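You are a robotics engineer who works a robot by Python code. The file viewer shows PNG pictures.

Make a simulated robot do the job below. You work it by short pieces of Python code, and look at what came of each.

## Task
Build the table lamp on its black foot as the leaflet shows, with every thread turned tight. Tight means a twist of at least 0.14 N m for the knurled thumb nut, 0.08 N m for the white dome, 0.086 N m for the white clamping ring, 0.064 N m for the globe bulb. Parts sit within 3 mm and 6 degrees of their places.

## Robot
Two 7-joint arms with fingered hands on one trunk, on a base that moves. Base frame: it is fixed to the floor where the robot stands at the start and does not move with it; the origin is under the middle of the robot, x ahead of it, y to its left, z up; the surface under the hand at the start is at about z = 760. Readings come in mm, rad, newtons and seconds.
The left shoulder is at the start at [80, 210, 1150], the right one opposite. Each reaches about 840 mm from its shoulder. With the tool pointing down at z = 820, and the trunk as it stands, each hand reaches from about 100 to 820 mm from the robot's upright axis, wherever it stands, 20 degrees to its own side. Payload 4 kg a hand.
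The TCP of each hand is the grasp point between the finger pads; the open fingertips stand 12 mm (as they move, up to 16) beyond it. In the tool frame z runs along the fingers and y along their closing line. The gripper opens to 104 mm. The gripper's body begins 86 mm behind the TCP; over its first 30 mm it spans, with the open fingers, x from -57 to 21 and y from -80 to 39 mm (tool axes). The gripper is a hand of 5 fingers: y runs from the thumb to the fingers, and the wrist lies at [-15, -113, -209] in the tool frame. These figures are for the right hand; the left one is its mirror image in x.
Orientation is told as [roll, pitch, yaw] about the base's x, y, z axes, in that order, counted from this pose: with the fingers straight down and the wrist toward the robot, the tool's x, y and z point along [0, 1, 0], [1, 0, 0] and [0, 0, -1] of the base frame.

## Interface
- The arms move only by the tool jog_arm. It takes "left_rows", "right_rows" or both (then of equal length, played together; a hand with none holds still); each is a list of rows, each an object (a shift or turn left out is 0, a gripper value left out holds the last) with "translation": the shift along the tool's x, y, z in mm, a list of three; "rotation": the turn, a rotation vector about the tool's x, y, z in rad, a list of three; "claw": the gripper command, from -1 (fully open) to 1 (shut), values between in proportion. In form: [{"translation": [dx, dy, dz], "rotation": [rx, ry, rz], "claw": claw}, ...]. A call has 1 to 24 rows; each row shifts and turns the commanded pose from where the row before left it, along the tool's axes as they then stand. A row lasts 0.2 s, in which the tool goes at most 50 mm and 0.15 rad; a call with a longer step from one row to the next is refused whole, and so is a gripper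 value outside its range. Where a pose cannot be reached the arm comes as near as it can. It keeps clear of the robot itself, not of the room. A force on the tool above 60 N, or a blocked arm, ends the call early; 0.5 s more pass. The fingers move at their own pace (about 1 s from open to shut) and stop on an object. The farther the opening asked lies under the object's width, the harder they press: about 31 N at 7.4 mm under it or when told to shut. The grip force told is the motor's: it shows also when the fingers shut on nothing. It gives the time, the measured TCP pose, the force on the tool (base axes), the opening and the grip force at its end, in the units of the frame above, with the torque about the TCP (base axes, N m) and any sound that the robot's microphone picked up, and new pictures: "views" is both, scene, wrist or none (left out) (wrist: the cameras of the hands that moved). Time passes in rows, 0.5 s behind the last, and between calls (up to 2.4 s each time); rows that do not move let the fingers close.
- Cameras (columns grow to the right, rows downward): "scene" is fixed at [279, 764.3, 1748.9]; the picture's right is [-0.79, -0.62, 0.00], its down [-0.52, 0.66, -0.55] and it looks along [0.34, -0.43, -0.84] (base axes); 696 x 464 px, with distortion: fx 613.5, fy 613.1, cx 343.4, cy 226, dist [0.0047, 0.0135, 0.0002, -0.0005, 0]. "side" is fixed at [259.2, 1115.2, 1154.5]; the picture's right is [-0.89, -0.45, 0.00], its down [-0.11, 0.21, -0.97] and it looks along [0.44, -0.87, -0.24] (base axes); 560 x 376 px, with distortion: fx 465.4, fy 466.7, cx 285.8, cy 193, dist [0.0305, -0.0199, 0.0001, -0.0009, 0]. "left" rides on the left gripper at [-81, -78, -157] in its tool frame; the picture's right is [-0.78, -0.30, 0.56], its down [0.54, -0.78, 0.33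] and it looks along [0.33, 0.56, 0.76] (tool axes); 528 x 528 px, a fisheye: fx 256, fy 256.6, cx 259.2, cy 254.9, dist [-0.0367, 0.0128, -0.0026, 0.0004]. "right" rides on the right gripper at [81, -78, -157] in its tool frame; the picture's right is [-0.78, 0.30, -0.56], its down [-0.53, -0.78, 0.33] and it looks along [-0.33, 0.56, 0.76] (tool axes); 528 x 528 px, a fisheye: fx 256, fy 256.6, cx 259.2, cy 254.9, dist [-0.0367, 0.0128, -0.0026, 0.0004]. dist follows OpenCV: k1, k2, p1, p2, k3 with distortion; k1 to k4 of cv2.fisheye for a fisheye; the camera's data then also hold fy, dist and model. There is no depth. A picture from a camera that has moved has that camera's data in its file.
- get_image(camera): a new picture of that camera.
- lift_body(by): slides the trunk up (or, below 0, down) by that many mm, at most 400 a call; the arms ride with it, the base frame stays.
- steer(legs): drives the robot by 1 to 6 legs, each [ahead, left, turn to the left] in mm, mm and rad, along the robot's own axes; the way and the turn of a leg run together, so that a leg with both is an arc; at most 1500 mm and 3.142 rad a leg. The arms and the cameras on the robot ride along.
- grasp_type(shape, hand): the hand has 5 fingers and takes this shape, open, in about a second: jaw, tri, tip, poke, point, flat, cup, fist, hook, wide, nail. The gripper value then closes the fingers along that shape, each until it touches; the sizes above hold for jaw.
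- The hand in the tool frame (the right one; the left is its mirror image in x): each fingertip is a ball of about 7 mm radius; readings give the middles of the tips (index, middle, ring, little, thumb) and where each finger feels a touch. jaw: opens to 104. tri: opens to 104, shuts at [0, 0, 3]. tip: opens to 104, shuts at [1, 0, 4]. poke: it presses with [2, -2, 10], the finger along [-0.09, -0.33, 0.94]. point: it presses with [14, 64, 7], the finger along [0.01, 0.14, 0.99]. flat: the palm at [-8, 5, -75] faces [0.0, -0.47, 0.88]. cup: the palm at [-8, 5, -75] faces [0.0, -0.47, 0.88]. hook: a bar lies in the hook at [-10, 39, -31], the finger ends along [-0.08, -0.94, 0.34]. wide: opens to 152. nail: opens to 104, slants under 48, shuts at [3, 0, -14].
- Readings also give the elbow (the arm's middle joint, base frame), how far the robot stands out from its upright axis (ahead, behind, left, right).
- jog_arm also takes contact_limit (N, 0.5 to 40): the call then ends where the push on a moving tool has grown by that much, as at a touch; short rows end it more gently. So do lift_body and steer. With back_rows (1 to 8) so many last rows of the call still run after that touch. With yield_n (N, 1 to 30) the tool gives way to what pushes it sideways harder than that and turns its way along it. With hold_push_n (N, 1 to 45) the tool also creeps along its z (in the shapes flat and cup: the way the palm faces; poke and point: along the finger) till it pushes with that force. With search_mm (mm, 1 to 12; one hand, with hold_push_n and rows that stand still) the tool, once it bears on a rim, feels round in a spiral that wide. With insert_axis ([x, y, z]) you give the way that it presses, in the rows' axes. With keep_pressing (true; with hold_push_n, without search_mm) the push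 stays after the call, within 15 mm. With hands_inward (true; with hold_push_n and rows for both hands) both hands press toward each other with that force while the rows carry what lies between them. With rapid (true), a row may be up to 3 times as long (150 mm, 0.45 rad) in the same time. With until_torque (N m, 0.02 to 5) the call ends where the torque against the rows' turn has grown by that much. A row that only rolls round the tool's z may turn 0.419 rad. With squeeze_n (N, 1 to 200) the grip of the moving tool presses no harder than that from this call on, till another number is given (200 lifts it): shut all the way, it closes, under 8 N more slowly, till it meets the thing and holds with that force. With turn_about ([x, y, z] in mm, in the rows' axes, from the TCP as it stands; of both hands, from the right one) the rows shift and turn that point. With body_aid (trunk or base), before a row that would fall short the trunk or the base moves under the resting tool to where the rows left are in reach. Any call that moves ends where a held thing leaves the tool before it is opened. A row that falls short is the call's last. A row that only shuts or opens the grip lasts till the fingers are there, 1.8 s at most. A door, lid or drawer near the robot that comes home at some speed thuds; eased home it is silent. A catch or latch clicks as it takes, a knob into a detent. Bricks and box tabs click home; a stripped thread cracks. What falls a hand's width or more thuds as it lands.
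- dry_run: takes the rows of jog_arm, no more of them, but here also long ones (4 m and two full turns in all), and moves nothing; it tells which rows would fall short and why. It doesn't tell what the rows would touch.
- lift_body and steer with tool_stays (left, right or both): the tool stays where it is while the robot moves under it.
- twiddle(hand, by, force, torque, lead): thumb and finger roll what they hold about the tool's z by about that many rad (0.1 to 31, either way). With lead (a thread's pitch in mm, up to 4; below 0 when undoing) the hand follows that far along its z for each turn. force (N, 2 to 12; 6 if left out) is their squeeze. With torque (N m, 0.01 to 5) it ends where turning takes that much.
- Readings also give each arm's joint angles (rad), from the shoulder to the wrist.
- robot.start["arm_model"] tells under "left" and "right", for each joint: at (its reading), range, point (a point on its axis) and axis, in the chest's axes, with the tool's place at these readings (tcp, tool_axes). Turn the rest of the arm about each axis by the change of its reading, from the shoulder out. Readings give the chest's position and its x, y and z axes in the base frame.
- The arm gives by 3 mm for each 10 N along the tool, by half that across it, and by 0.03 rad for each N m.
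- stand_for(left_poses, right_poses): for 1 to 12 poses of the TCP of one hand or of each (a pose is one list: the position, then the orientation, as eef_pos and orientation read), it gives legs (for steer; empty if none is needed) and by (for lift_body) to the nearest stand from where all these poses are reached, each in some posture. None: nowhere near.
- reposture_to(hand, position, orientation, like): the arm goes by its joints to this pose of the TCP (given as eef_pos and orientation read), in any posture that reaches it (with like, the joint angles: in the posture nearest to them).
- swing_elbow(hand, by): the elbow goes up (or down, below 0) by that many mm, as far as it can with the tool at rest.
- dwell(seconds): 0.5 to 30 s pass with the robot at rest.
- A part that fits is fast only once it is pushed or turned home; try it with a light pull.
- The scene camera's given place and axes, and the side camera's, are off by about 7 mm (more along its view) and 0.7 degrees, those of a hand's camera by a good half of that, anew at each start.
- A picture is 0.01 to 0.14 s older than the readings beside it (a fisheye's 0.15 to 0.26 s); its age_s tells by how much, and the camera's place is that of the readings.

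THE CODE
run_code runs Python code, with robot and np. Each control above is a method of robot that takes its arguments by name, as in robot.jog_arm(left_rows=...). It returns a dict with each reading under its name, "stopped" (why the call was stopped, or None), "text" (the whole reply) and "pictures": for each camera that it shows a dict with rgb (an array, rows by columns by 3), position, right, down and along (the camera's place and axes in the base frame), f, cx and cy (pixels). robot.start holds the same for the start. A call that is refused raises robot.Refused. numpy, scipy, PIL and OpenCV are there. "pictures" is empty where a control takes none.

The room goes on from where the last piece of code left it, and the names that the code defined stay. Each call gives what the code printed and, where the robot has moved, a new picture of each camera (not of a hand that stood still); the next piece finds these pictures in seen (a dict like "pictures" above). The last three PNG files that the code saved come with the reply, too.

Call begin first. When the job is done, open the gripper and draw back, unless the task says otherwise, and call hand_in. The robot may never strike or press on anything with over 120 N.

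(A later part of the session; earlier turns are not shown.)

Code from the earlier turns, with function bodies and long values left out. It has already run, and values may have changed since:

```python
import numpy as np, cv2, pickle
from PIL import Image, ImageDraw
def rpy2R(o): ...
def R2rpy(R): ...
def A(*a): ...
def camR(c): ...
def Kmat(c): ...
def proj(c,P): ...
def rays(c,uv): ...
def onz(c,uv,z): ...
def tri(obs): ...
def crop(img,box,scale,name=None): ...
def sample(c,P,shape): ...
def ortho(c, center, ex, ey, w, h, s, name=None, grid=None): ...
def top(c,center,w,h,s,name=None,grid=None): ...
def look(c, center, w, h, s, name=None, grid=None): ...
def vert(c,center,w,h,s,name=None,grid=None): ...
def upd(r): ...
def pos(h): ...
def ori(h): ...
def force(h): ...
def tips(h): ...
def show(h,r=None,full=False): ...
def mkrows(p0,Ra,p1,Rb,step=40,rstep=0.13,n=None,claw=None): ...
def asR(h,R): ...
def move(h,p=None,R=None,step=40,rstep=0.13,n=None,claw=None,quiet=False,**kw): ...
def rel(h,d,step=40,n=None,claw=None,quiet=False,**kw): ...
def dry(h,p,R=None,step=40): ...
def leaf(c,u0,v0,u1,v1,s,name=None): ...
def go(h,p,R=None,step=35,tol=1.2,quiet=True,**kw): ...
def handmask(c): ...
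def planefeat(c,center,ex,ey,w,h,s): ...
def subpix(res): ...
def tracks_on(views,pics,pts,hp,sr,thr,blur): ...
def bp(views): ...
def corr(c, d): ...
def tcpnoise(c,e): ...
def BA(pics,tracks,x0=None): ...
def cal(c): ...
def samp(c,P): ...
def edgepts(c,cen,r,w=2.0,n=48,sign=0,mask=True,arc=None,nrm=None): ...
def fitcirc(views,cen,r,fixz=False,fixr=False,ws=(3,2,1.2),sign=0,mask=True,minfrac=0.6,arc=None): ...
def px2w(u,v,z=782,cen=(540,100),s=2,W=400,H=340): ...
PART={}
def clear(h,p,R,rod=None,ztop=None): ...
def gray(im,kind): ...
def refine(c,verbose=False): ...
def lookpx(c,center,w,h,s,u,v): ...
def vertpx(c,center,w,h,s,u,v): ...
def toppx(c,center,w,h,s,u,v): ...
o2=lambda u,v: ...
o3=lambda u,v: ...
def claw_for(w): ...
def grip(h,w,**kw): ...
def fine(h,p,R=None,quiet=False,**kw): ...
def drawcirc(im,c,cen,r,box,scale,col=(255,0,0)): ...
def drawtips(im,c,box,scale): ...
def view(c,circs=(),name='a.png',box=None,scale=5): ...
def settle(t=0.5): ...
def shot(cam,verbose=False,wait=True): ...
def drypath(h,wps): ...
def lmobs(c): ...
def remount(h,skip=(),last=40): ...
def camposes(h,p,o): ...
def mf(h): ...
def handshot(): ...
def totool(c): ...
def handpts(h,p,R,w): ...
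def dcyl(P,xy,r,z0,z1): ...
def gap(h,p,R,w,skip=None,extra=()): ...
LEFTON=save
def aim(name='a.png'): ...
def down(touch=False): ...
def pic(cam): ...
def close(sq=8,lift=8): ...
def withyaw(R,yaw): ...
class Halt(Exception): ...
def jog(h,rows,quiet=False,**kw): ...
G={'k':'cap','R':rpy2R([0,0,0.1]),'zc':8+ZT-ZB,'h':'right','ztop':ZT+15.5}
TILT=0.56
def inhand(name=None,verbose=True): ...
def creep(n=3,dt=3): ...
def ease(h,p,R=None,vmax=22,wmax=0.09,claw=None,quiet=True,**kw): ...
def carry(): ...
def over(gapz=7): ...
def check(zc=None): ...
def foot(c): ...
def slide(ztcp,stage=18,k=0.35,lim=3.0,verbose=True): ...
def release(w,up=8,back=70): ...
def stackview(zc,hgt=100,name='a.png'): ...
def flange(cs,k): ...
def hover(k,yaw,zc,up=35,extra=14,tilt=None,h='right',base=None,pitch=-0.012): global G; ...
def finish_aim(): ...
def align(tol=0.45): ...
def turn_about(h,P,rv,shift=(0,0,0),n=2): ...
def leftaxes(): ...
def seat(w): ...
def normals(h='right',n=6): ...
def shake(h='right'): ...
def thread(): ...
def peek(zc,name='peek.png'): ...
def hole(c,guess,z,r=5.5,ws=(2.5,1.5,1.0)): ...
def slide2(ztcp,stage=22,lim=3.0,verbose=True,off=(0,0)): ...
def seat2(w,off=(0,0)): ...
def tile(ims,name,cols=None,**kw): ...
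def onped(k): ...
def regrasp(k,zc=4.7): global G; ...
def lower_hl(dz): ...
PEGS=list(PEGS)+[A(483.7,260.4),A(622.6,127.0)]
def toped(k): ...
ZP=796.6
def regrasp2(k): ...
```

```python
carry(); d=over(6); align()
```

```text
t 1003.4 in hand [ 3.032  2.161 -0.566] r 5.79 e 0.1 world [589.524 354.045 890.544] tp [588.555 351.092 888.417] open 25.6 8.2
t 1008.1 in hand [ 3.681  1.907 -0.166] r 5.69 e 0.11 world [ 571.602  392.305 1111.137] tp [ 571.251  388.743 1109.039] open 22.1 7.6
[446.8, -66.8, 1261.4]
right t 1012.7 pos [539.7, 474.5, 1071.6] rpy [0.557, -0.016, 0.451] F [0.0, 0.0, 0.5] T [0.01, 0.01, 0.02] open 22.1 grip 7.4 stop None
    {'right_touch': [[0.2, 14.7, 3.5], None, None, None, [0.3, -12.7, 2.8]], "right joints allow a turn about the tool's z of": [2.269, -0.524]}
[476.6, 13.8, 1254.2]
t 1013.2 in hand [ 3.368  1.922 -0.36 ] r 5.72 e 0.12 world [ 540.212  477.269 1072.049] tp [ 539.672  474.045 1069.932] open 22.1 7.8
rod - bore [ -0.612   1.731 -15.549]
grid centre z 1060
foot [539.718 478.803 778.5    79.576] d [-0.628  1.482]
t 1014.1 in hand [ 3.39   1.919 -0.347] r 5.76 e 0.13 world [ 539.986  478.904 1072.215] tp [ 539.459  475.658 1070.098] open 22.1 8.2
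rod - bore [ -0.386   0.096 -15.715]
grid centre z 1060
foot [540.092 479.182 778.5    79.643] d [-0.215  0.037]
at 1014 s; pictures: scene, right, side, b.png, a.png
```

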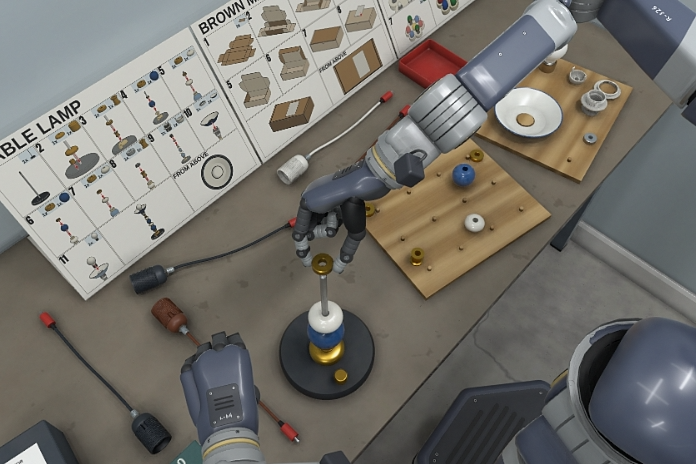

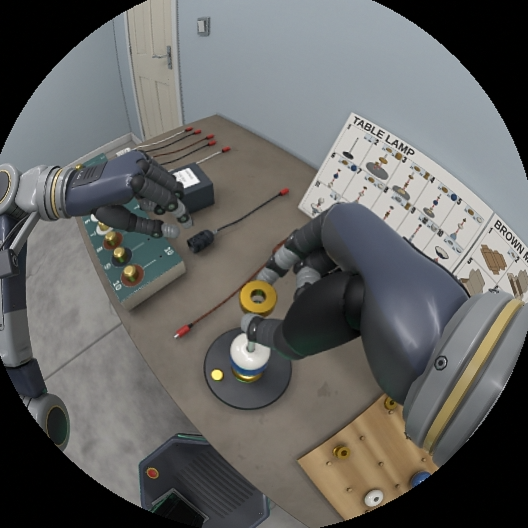

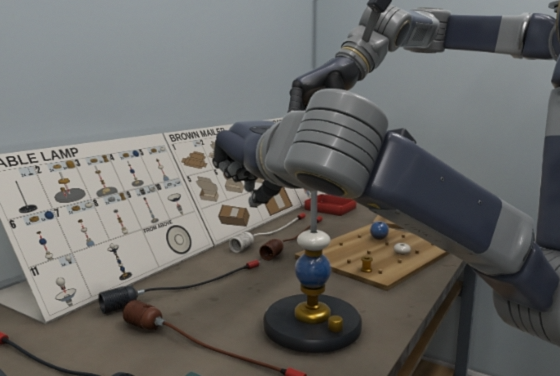

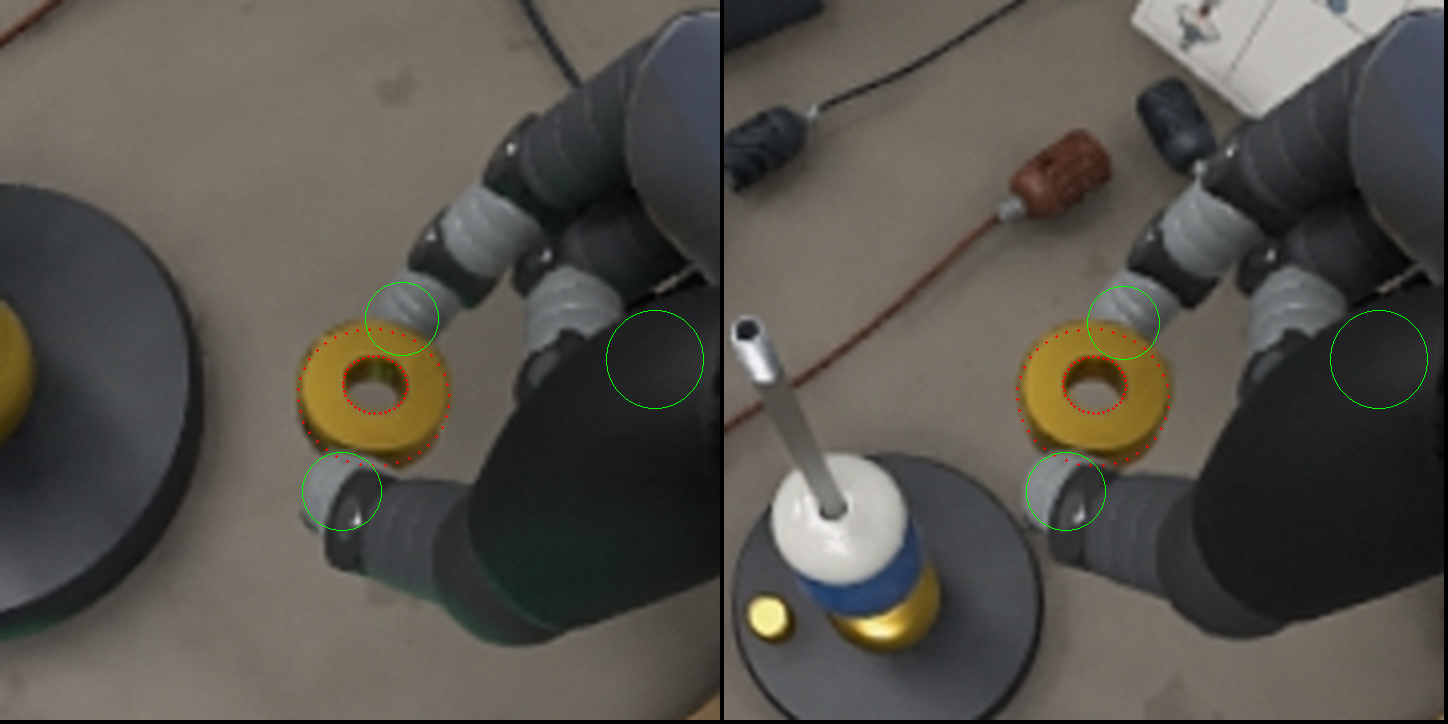

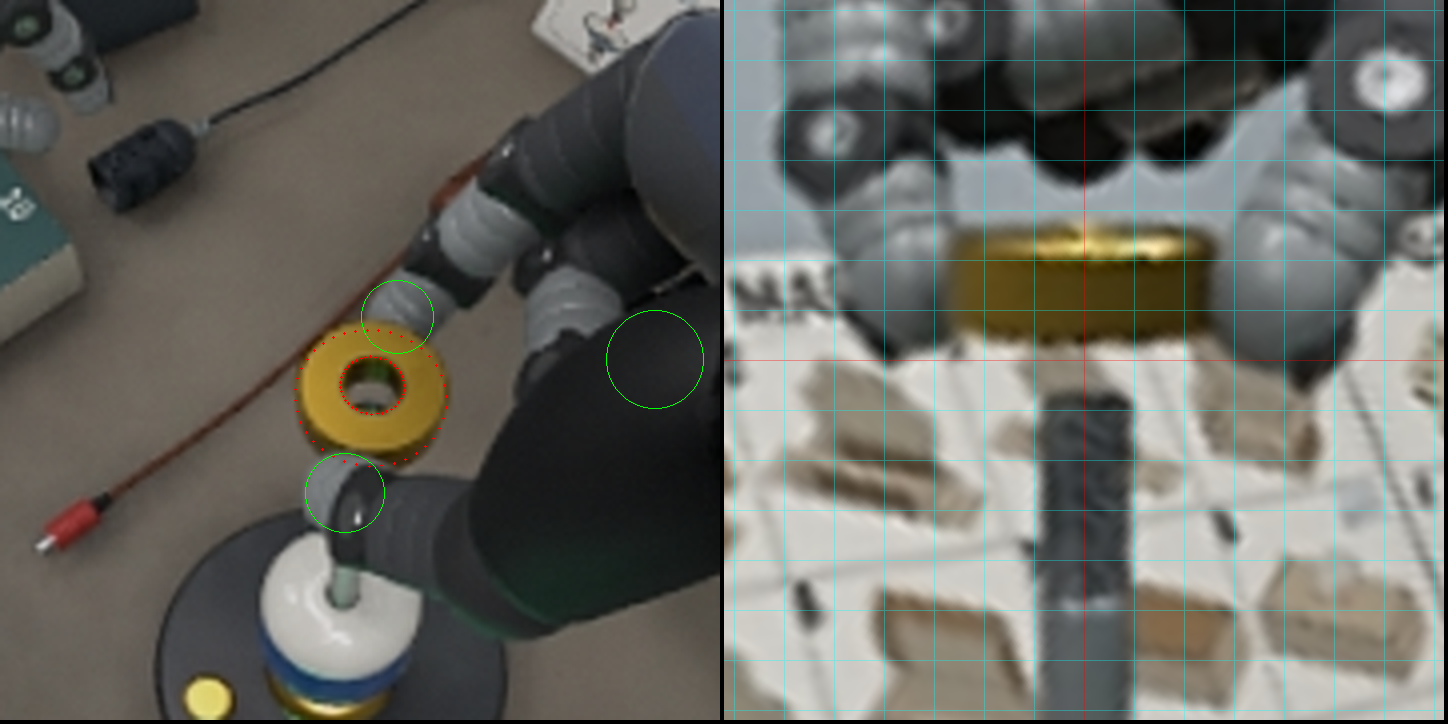

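```python
went=thread()
G['cl']=G['loc']+G['c']['tR'].T@A(0,0,-5); print(G['cl'])
if went>9: ok=seat2(46)
else: peek(1055)
```

```text
in by 12.0 [ 0.55  0.19 -0.1 ]
[0.743 1.845 3.895]
[ 539.204  476.879 1052.551] err [-0.134 -1.123] -> 1043.5 [ 1.43  0.47 -0.92] stop  22.9 8.0
[ 539.044  476.367 1042.481] err [ 0.026 -0.612] -> 1019.8 [1.5  0.99 0.59]   22.9 7.8
[ 539.272  475.704 1020.245] err [-0.2    0.049] -> 998.8 [ 0.25 -0.1  -0.06]   22.9 8.1
[539.312 476.12  998.529] err [-0.241 -0.366] -> 978.3 [ 1.    0.71 -0.05]   22.9 7.9
[538.956 475.692 977.058] err [0.116 0.062] -> 955.9 [ 0.44  0.6  -0.33]   22.9 7.6
[539.094 475.87  955.449] err [-0.021 -0.116] -> 934.8 [ 1.46 -0.44  0.74]   22.9 8.0
right t 1038.8 pos [539.4, 476.1, 930.8] rpy [0.557, -0.015, 0.451] F [-0.3, -0.1, 0.3] T [-0.01, 0.03, 0.01] open 23.5 grip 8.0 stop stopped in row 8 (right hand): the force on the tool changed by as much as was asked; the commanded pose now lies on the row's line, as far along as the tool got
    {'right_touch': [[0.2, 13.9, 4.3], None, None, None, [-1.9, -13.1, 3.8]], "right joints allow a turn about the tool's z of": [2.443, -2.269], 'stopped in row 8 (right hand)': "the force on the tool changed by as much as was asked; the commanded pose now lies on the row's line, as far along as the tool got"}
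seat 930.1833835336968 [539.519 476.802 931.143] [0.35 0.59 1.61]
right t 1041.7 pos [539.4, 476.5, 931.4] rpy [0.557, -0.016, 0.451] F [0.5, -0.5, 0.4] T [-0.02, 0.0, -0.01] open 46.0 grip 0.0 stop None
    {'left_mean force': [-0.02, 0.0, 0.1], 'right_mean force': [0.35, 0.12, 0.19], "right joints allow a turn about the tool's z of": [2.443, -2.269]}
at 1046 s; pictures: scene, right, side, a.png
```

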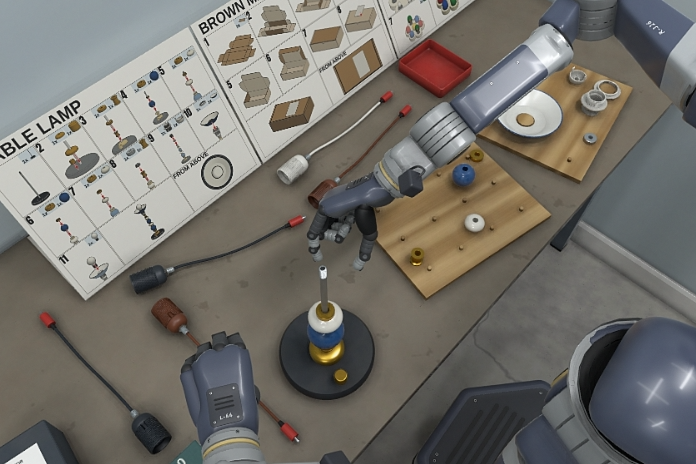

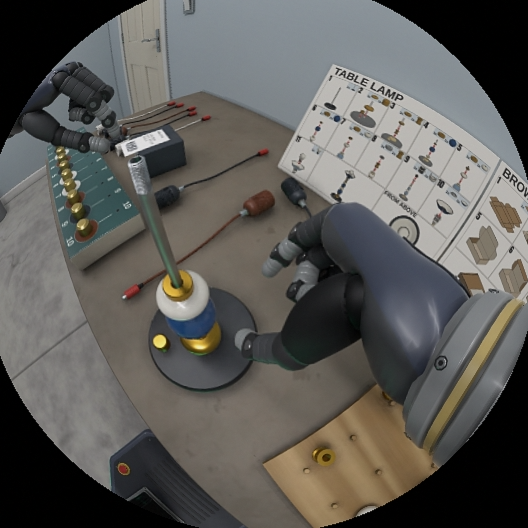

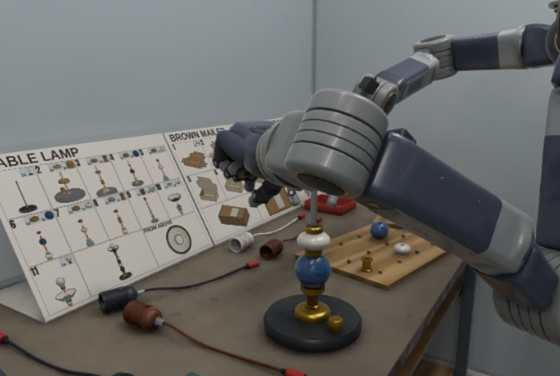

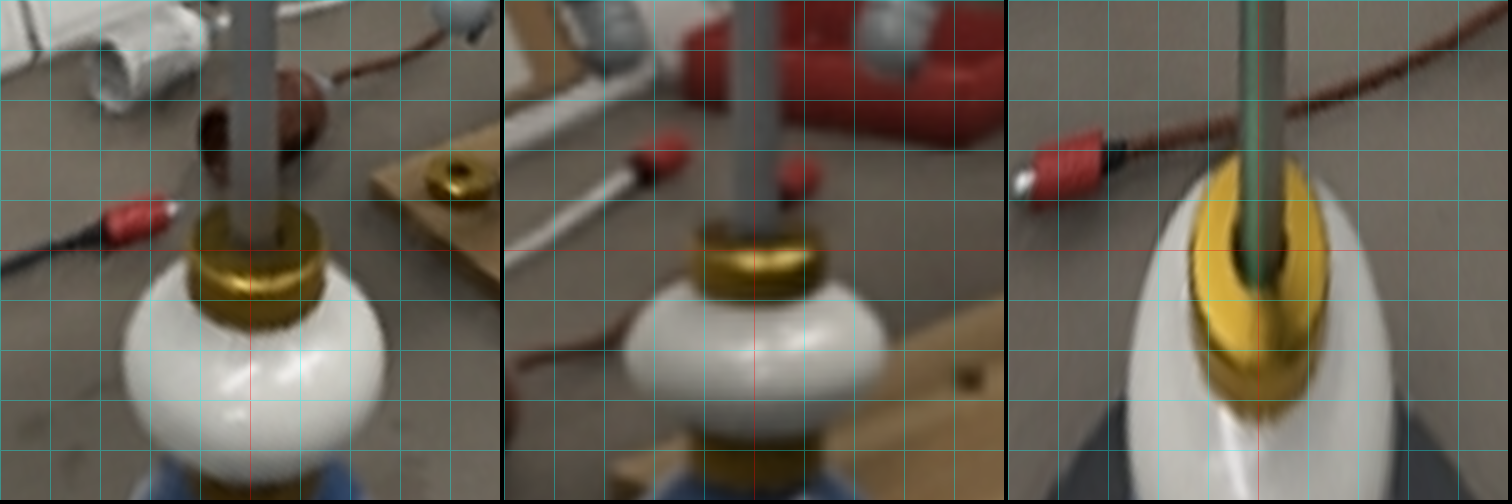

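```python
STACK=932.2
r=upd(robot.swing_elbow(hand='right',by=-110))
k='smB'; print([(y,float(gap('right',A(*PART[k][:2],794),rpy2R([TILT,-0.012,y]),56,k)[0])) for y in (-0.4,-0.15,0,0.2,0.45,0.7,0.9,1.1,1.3)])
c=hover('smB',0.1,19.5,up=38,extra=16); i1=Image.open('a.png').copy(); c=down(); finish_aim(); tile([i1,Image.open('a.png')],'a.png');
```

```text
[(-0.4, 15.5), (-0.15, 14.9), (0, 10.8), (0.2, 6.8), (0.45, 6.0), (0.7, 10.0), (0.9, 15.5), (1.1, 21.9), (1.3, 19.5)]
gap (np.float64(9.1), 'peg7')
right t 1053.4 pos [557.8, 37.3, 831.5] rpy [0.558, -0.011, 0.098] F [0.2, 0.4, 0.5] T [-0.03, 0.01, -0.02] open 55.6 grip 0.0 stop None
    {"right joints allow a turn about the tool's z of": [0.0, -2.618]}
elbow [174.2, -182.4, 1069.2] q [1.555, 1.014, -1.911, 1.604, 1.6, -0.616, -0.061]
refine n 124 table 5 e [ 0.351  0.506 -0.594 -0.183 -0.302  1.253] sd [0.132 0.178 0.248]
hole [556.496  37.443 811.7     5.545] 0.11 vs [556.794  37.474 811.221] to go [ -0.043  -2.072 -37.725] rot err [ 0.001 -0.002  0.002]
refine n 103 table 6 e [-0.021  0.241  0.7   -0.073 -0.081  1.66 ] sd [0.16  0.197 0.25 ]
hole [556.339  37.663 811.7     5.449] 0.1 vs [556.794  37.474 811.221] to go [ 0.391  0.679 -5.246] rot err [ 0.001 -0.002  0.002]
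right t 1057.6 pos [557.2, 35.6, 793.6] rpy [0.558, -0.011, 0.098] F [-0.2, 0.0, 0.5] T [-0.05, 0.01, 0.01] open 55.6 grip 0.1 stop None
    {"right joints allow a turn about the tool's z of": [0.0, -2.443]}
refine n 99 table 5 e [ 0.782 -0.475  0.068 -1.49   0.436  0.181] sd [0.163 0.197 0.253]
hole [556.368  37.634 811.7     5.517] 0.1 vs [556.794  37.474 811.221] to go [-0.313 -0.118  0.181] rot err [ 0.001 -0.001  0.002]
at 1058 s; pictures: scene, right, side, a.png
```

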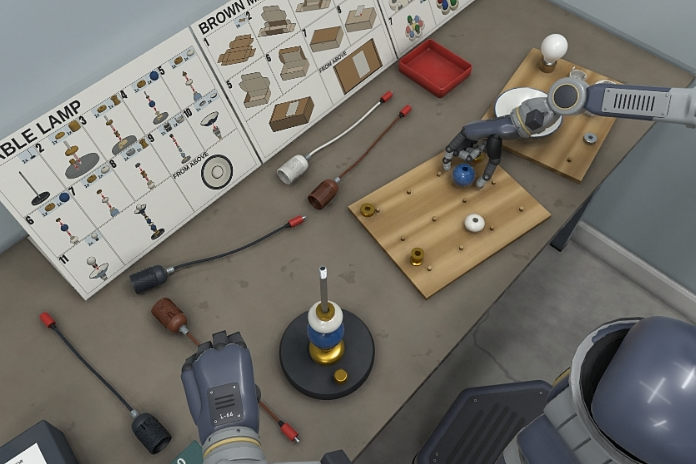

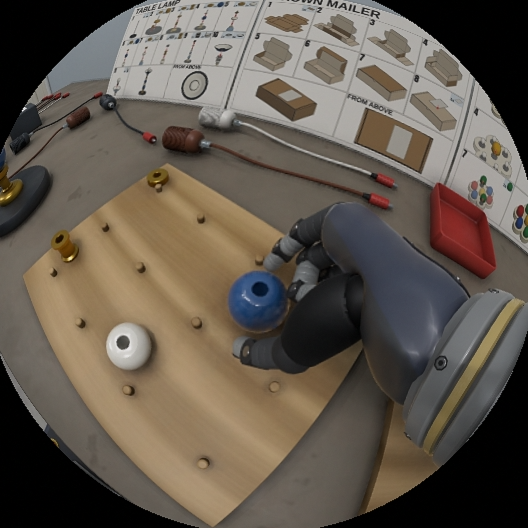

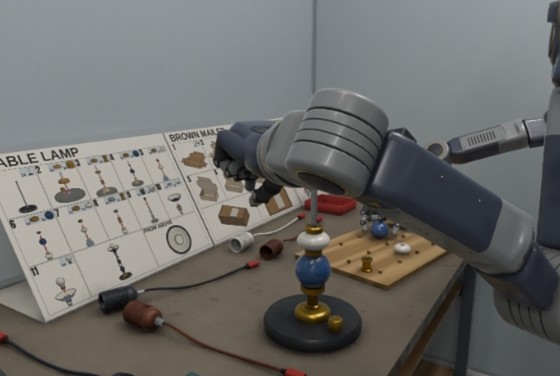

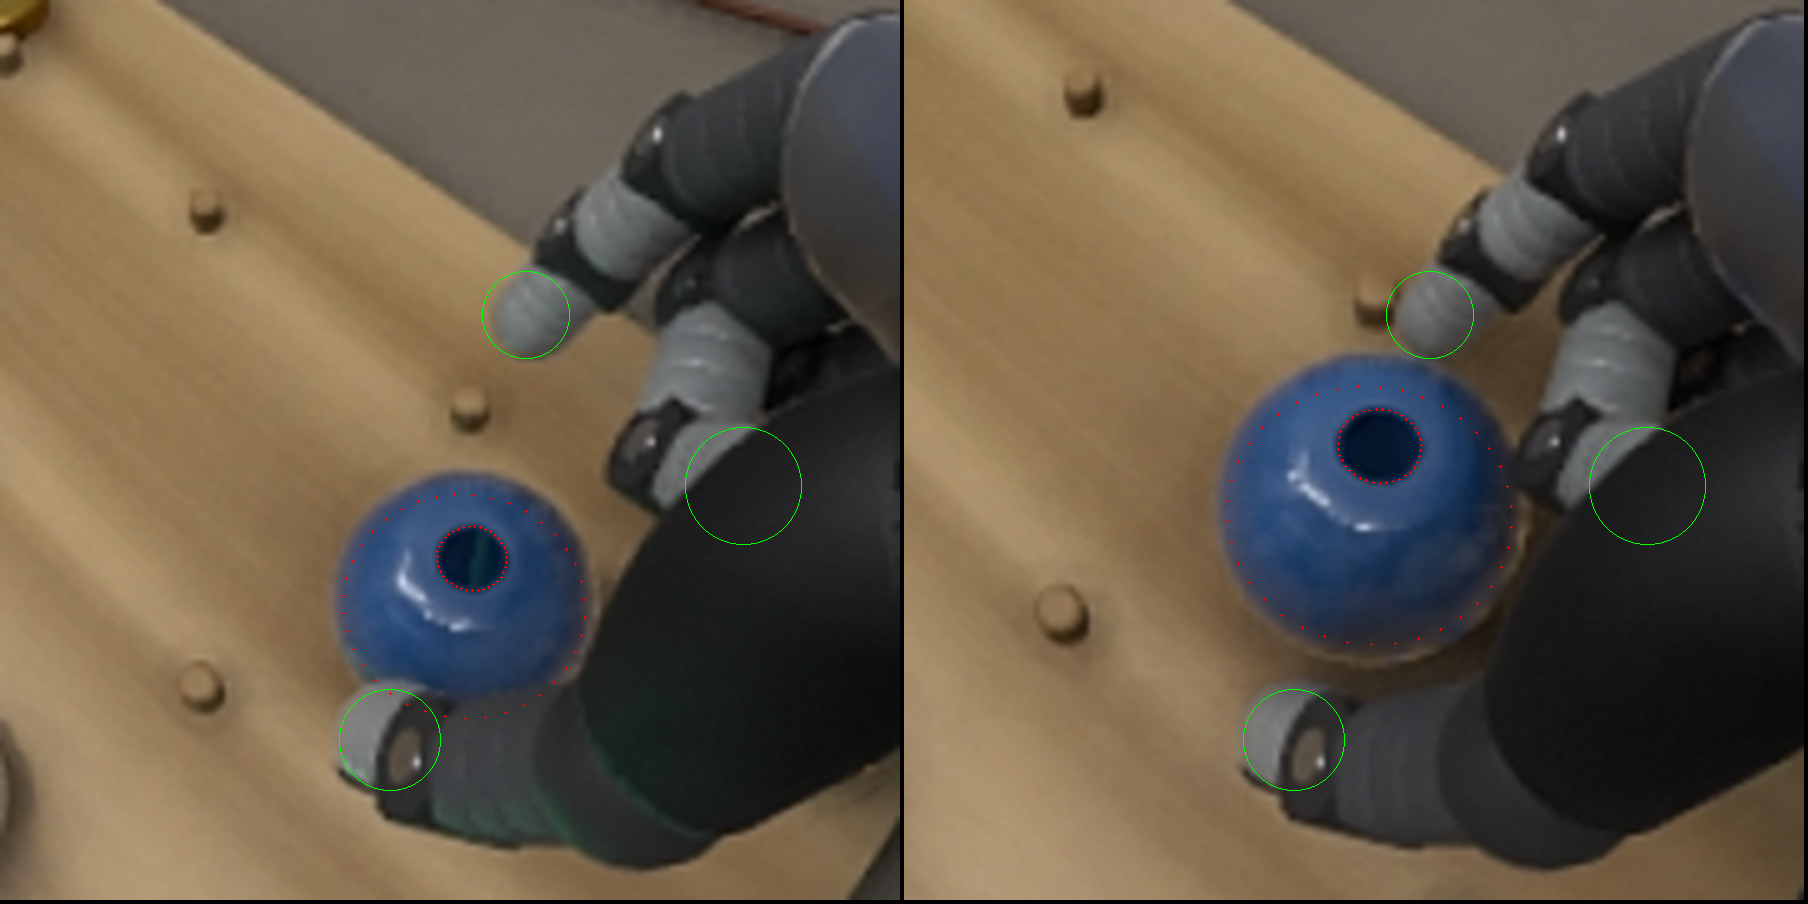

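```python
close(sq=10,lift=5); normals(n=4); shake(); ims=creep(2,2)
```

```text
right t 1059.6 pos [557.2, 35.7, 793.4] rpy [0.558, -0.011, 0.098] F [0.4, 0.2, -0.3] T [0.02, -0.03, 0.04] open 39.4 grip 9.8 stop None
    {'left_mean force': [-0.27, -0.15, 0.08], 'right_mean force': [-0.18, -0.05, -0.27], 'right_touch': [[0.2, 21.9, 3.5], None, None, None, [0.3, -23.3, 2.0]], "right joints allow a turn about the tool's z of": [0.0, -2.443]}
closed: hole local [ 11.168   0.344 -14.402] [556.774  37.856 811.7     5.503] [-0.09  0.1  -0.65] 10.4
lifted [556.8  35.5 797.5] [ 0.09  0.5  -0.29] 40.1 9.9 [[0.6, 22.4, 2.4], None, None, None, [0.3, -22.9, 2.1]]
t 1062.7 in hand [ 10.839   0.244 -14.608] r 5.53 e 0.11 world [556.428  37.252 815.787] tp [556.515  35.809 797.652] open 40.1 10.0
touch [[0.2, 22.2, 3.0], [0.1, -22.9, 2.2]] tips [[0.5, 26.4, 4.1], [-0.2, -29.4, 2.5]] contact minus centre, height [0.8  0.46]
    [-0.15, -0.17, -0.86] [[-1.0, 22.0, 2.9], None, None, None, [1.6, -23.4, 1.9]]
t 1068.7 in hand [ 10.915  -0.023 -14.565] r 5.5 e 0.09 world [554.607  38.413 815.707] tp [554.975  36.909 797.572] open 39.9 9.9
    [-0.04, 0.03, -0.74] [[0.0, 22.3, 3.6], None, None, None, [-0.2, -23.2, 2.5]]
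t 1071.2 in hand [ 10.91   -0.023 -14.568] r 5.49 e 0.1 world [554.551  38.372 815.733] tp [554.919  36.873 797.598] open 39.9 9.9
at 1071 s; pictures: scene, right, side, a.png
```

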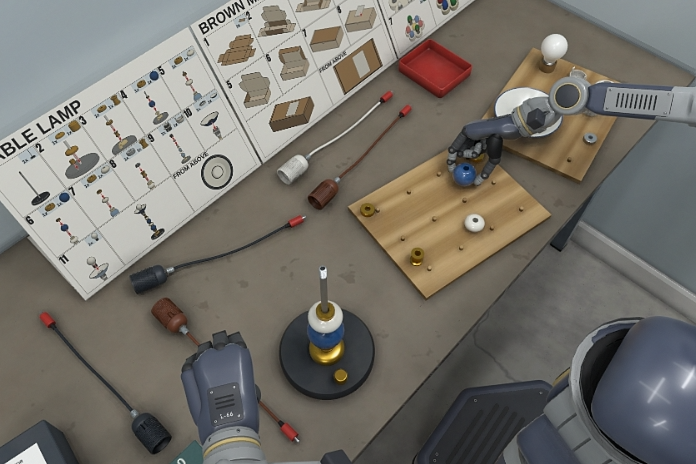

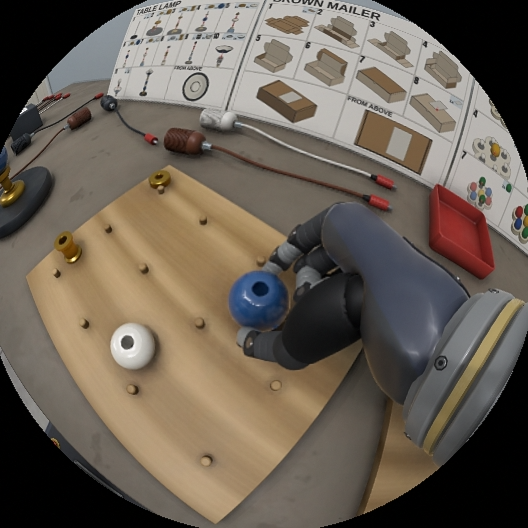

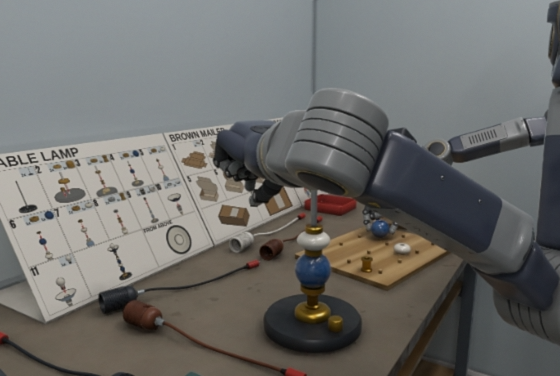

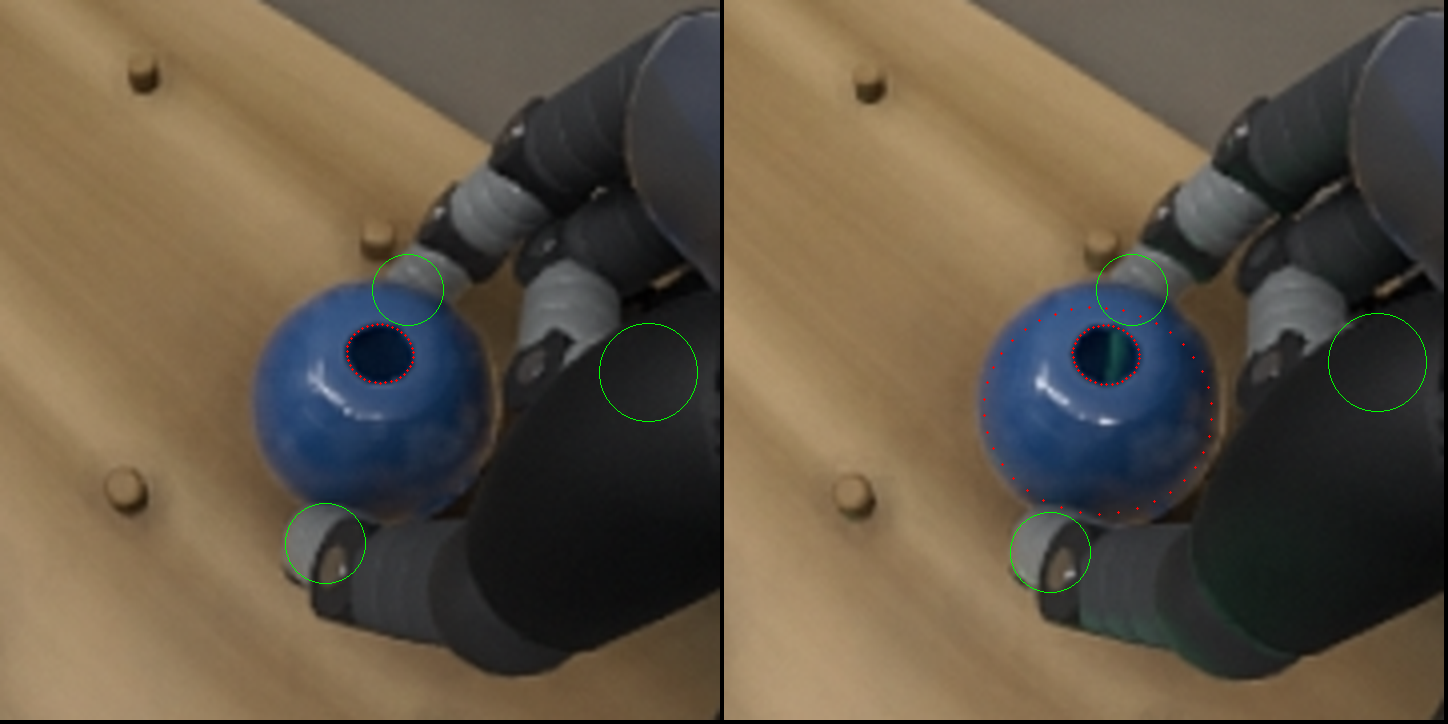

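```python
LEFTON.discard('smB'); carry(); d=over(6); align()
```

```text
t 1079.8 in hand [ 10.859  -0.15  -14.604] r 5.54 e 0.1 world [588.94  352.236 910.023] tp [589.822 351.163 891.878] open 39.9 10.2
t 1083.9 in hand [ 11.173   0.09  -14.404] r 5.58 e 0.1 world [ 568.974  390.689 1128.067] tp [ 570.008  389.104 1109.936] open 39.2 10.4
[453.1, -51.9, 1190.4]
right t 1087.8 pos [541.7, 476.3, 1082.6] rpy [0.557, -0.014, 0.455] F [-0.6, -1.1, -1.1] T [0.02, -0.01, 0.01] open 39.8 grip 9.4 stop None
    {'right_touch': [[0.6, 21.8, 3.5], None, None, None, [-0.3, -23.3, 2.5]], "right joints allow a turn about the tool's z of": [2.269, -2.443]}
[480.7, 19.9, 1188.9]
t 1088.3 in hand [ 10.914   0.001 -14.564] r 5.59 e 0.1 world [ 540.955  477.6   1102.079] tp [ 541.854  476.271 1083.95 ] open 39.7 9.5
rod - bore [ -1.355   1.4   -45.579]
grid centre z 1060
foot [539.768 479.174 778.5    79.846] d [-1.346  1.337]
t 1089.5 in hand [ 11.174   0.062 -14.402] r 5.61 e 0.09 world [ 539.634  478.989 1101.919] tp [ 540.629  477.357 1083.79 ] open 39.4 10.3
rod - bore [ -0.034   0.011 -45.419]
grid centre z 1060
foot [539.898 479.19  778.5    79.603] d [ 0.04  -0.044]
at 1090 s; pictures: scene, right, side, b.png, a.png
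```

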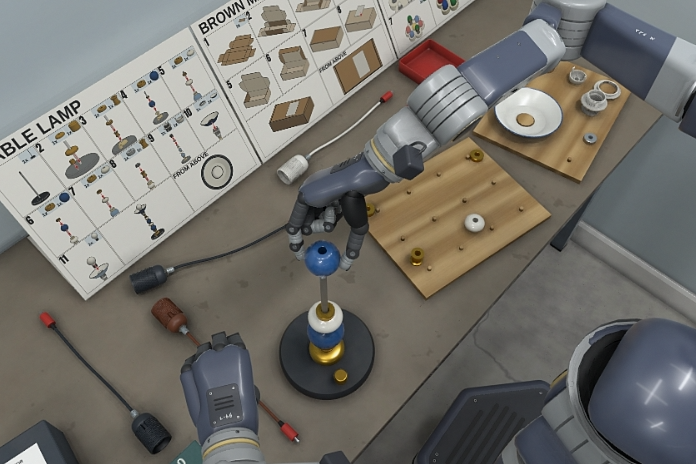

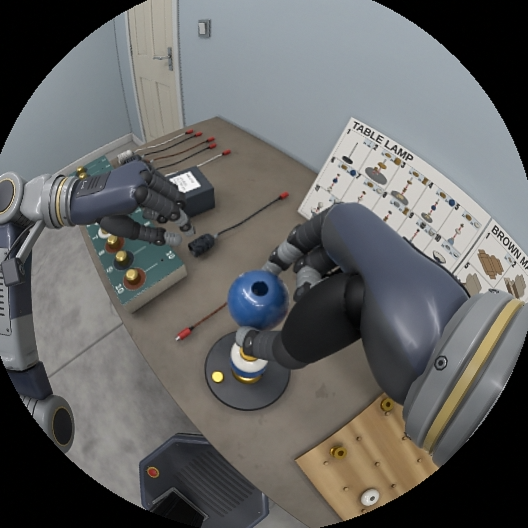

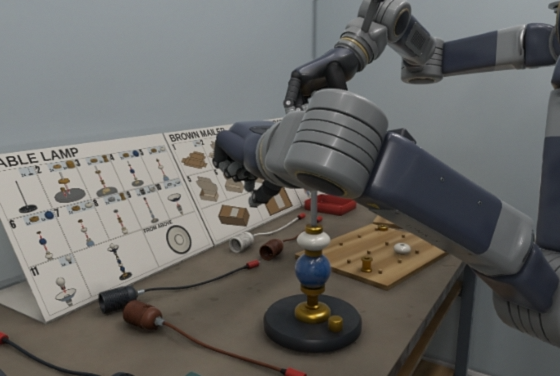

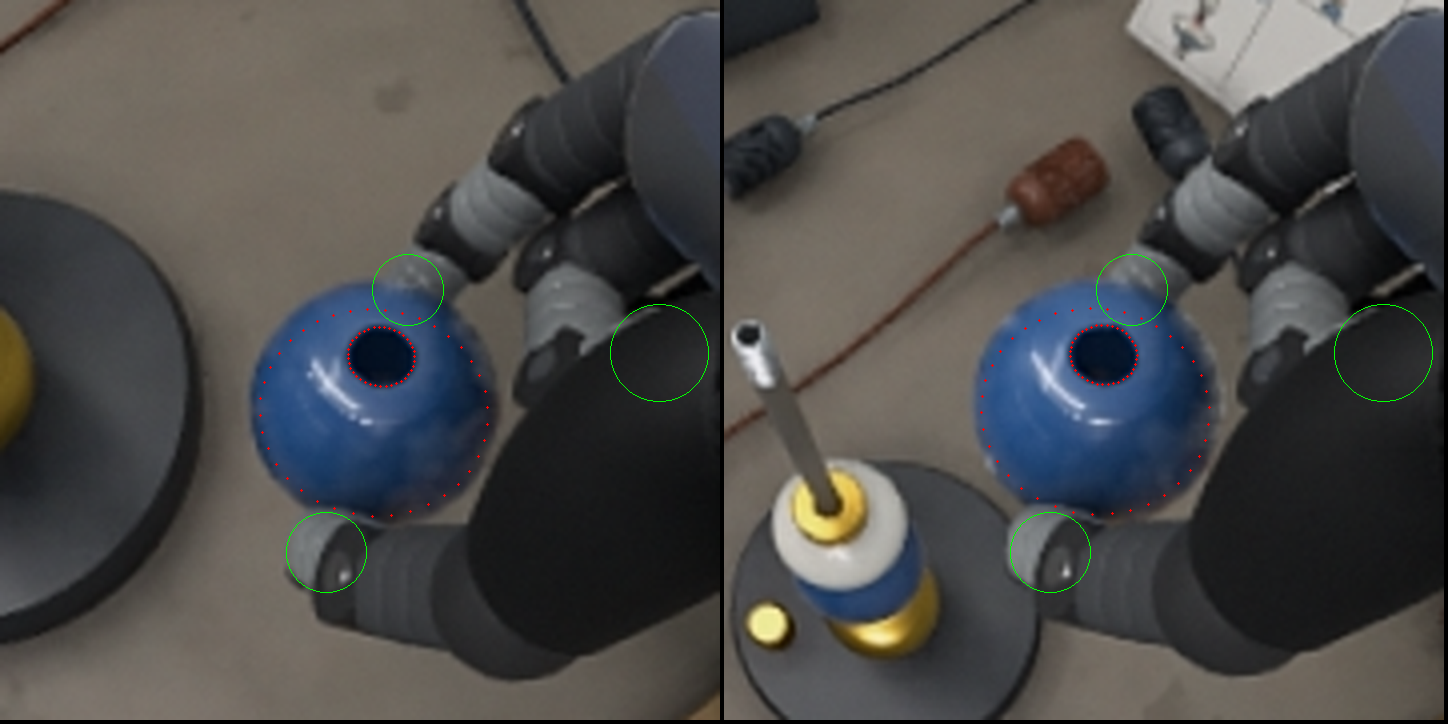

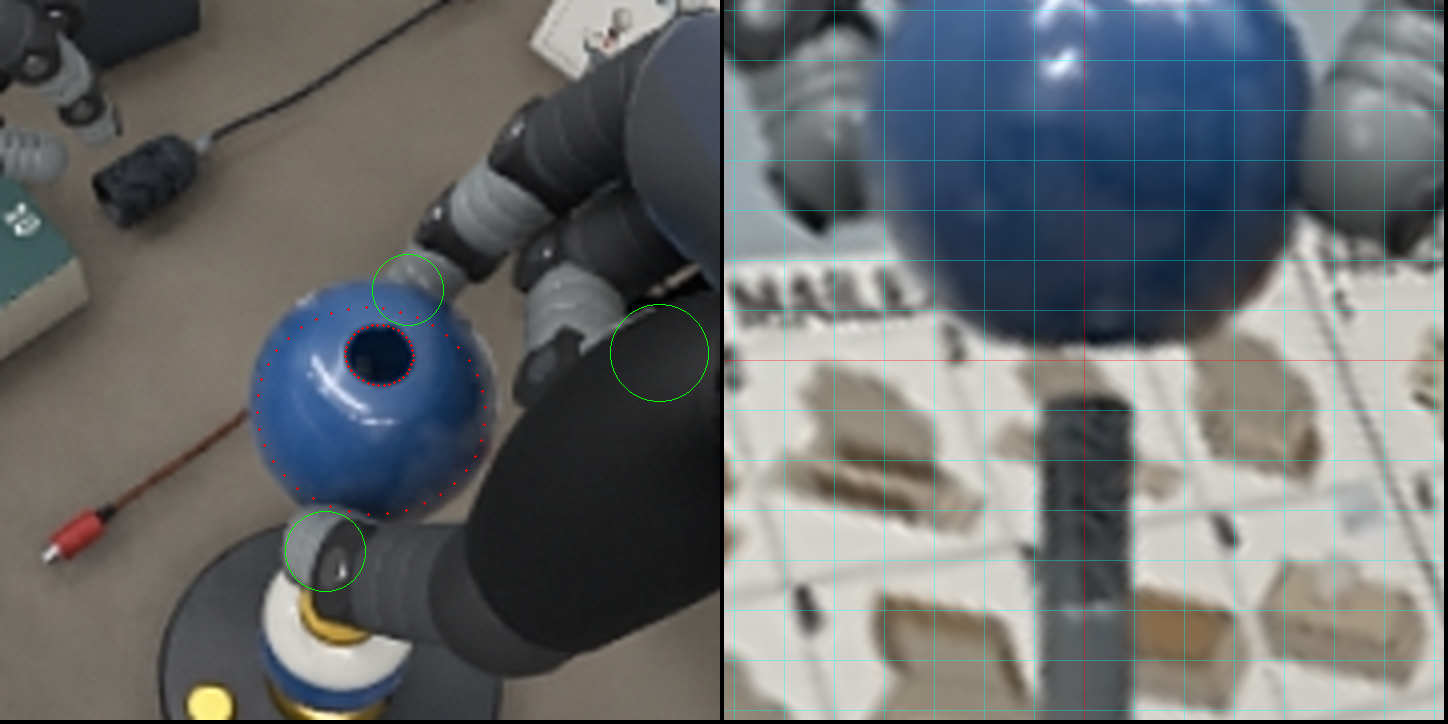

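```python
went=thread()
G['cl']=G['loc']+G['c']['tR'].T@A(0,0,-20); print(G['cl'])
if went>10: ok=seat2(62)
else: peek(1065)
```

```text
in by 15.6 [ 0.05 -0.11 -0.71]
[ 0.632 -0.205  2.592]
[ 540.958  477.566 1062.328] err [-0.363 -0.198] -> 1040.8 [ 0.47 -0.19 -0.6 ]   40.4 9.4
[ 540.164  477.952 1041.075] err [ 0.43  -0.584] -> 1020.2 [-0.07 -0.39 -0.7 ]   40.5 10.3
[ 540.929  478.606 1020.056] err [-0.338 -1.239] -> 996.7 [1.02 0.58 0.41]   39.6 10.1
[540.014 477.085 998.063] err [0.582 0.282] -> 976.5 [-0.62  0.11 -0.91]   40.1 10.4
[540.975 477.026 975.197] err [-0.381  0.342] -> 958.7 [ 0.84  1.43 -0.26]   40.0 10.2
seat 954.0717317704954 [540.952 477.053 953.024] [-0.02  0.13 -0.6 ]
right t 1114.5 pos [539.6, 479.1, 952.6] rpy [0.557, -0.014, 0.455] F [-0.3, 0.0, 0.0] T [-0.02, 0.03, 0.02] open 62.3 grip 0.0 stop None
    {'left_mean force': [0.17, 0.03, 0.03], 'right_mean force': [0.08, -0.1, 0.12], "right joints allow a turn about the tool's z of": [2.443, -0.349]}
at 1119 s; pictures: scene, right, side, a.png
```

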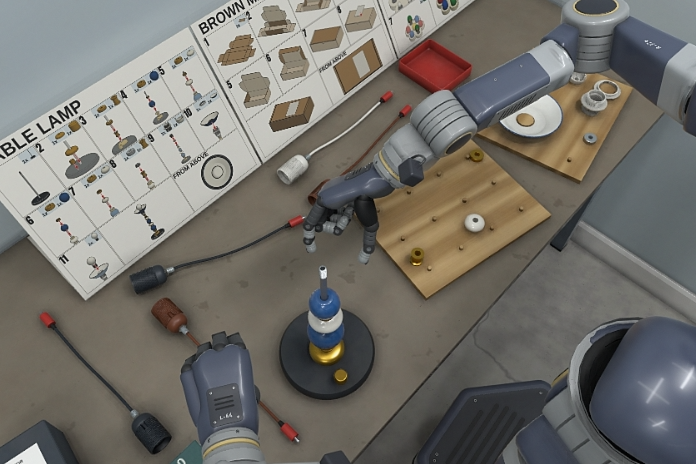

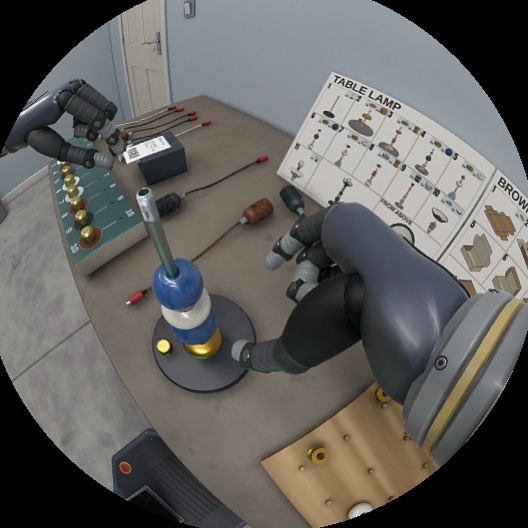

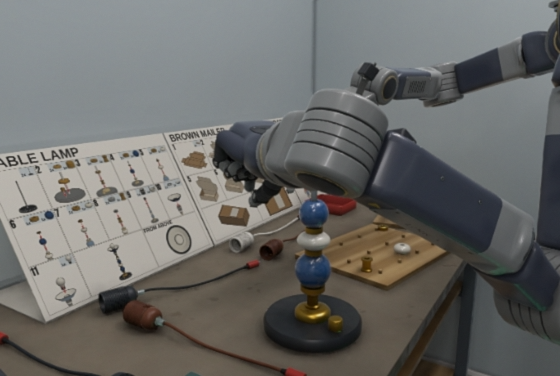

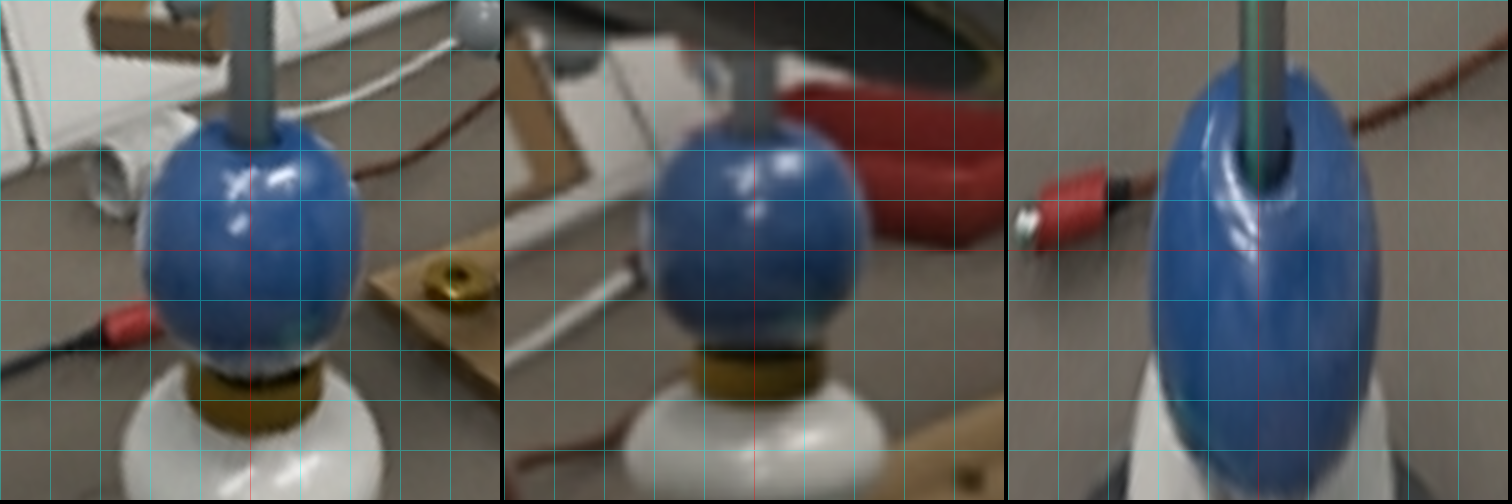

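```python
STACK=972.2; PEGS.append(A(556.4,37.6))
r=upd(robot.swing_elbow(hand='right',by=-40))
c=hover('dD',0.0,8.0,up=35,extra=12,tilt=0.0)
```

```text
gap (np.float64(10.4), 'peg10')
right t 1126.3 pos [567.1, -31.4, 816.7] rpy [0.002, -0.013, 0.0] F [-0.6, 0.6, 0.1] T [-0.02, 0.01, -0.02] open 40.5 grip 0.1 stop None
    {"right joints allow a turn about the tool's z of": [1.745, -0.349]}
elbow [191.4, -195.1, 1092.7] q [1.47, 1.105, -1.972, 1.763, 0.602, -0.75, 0.695]
refine n 89 table 1 e [-0.699  0.398 -0.821  0.245  1.553  0.165] sd [0.208 0.224 0.457]
hole [566.336 -32.681 781.7     5.485] 0.13 vs [566.655 -31.396 783.554] to go [ -0.098  -2.376 -34.61 ] rot err [-0.003 -0.001 -0.001]
at 1127 s; pictures: scene, right, side, a.png
```

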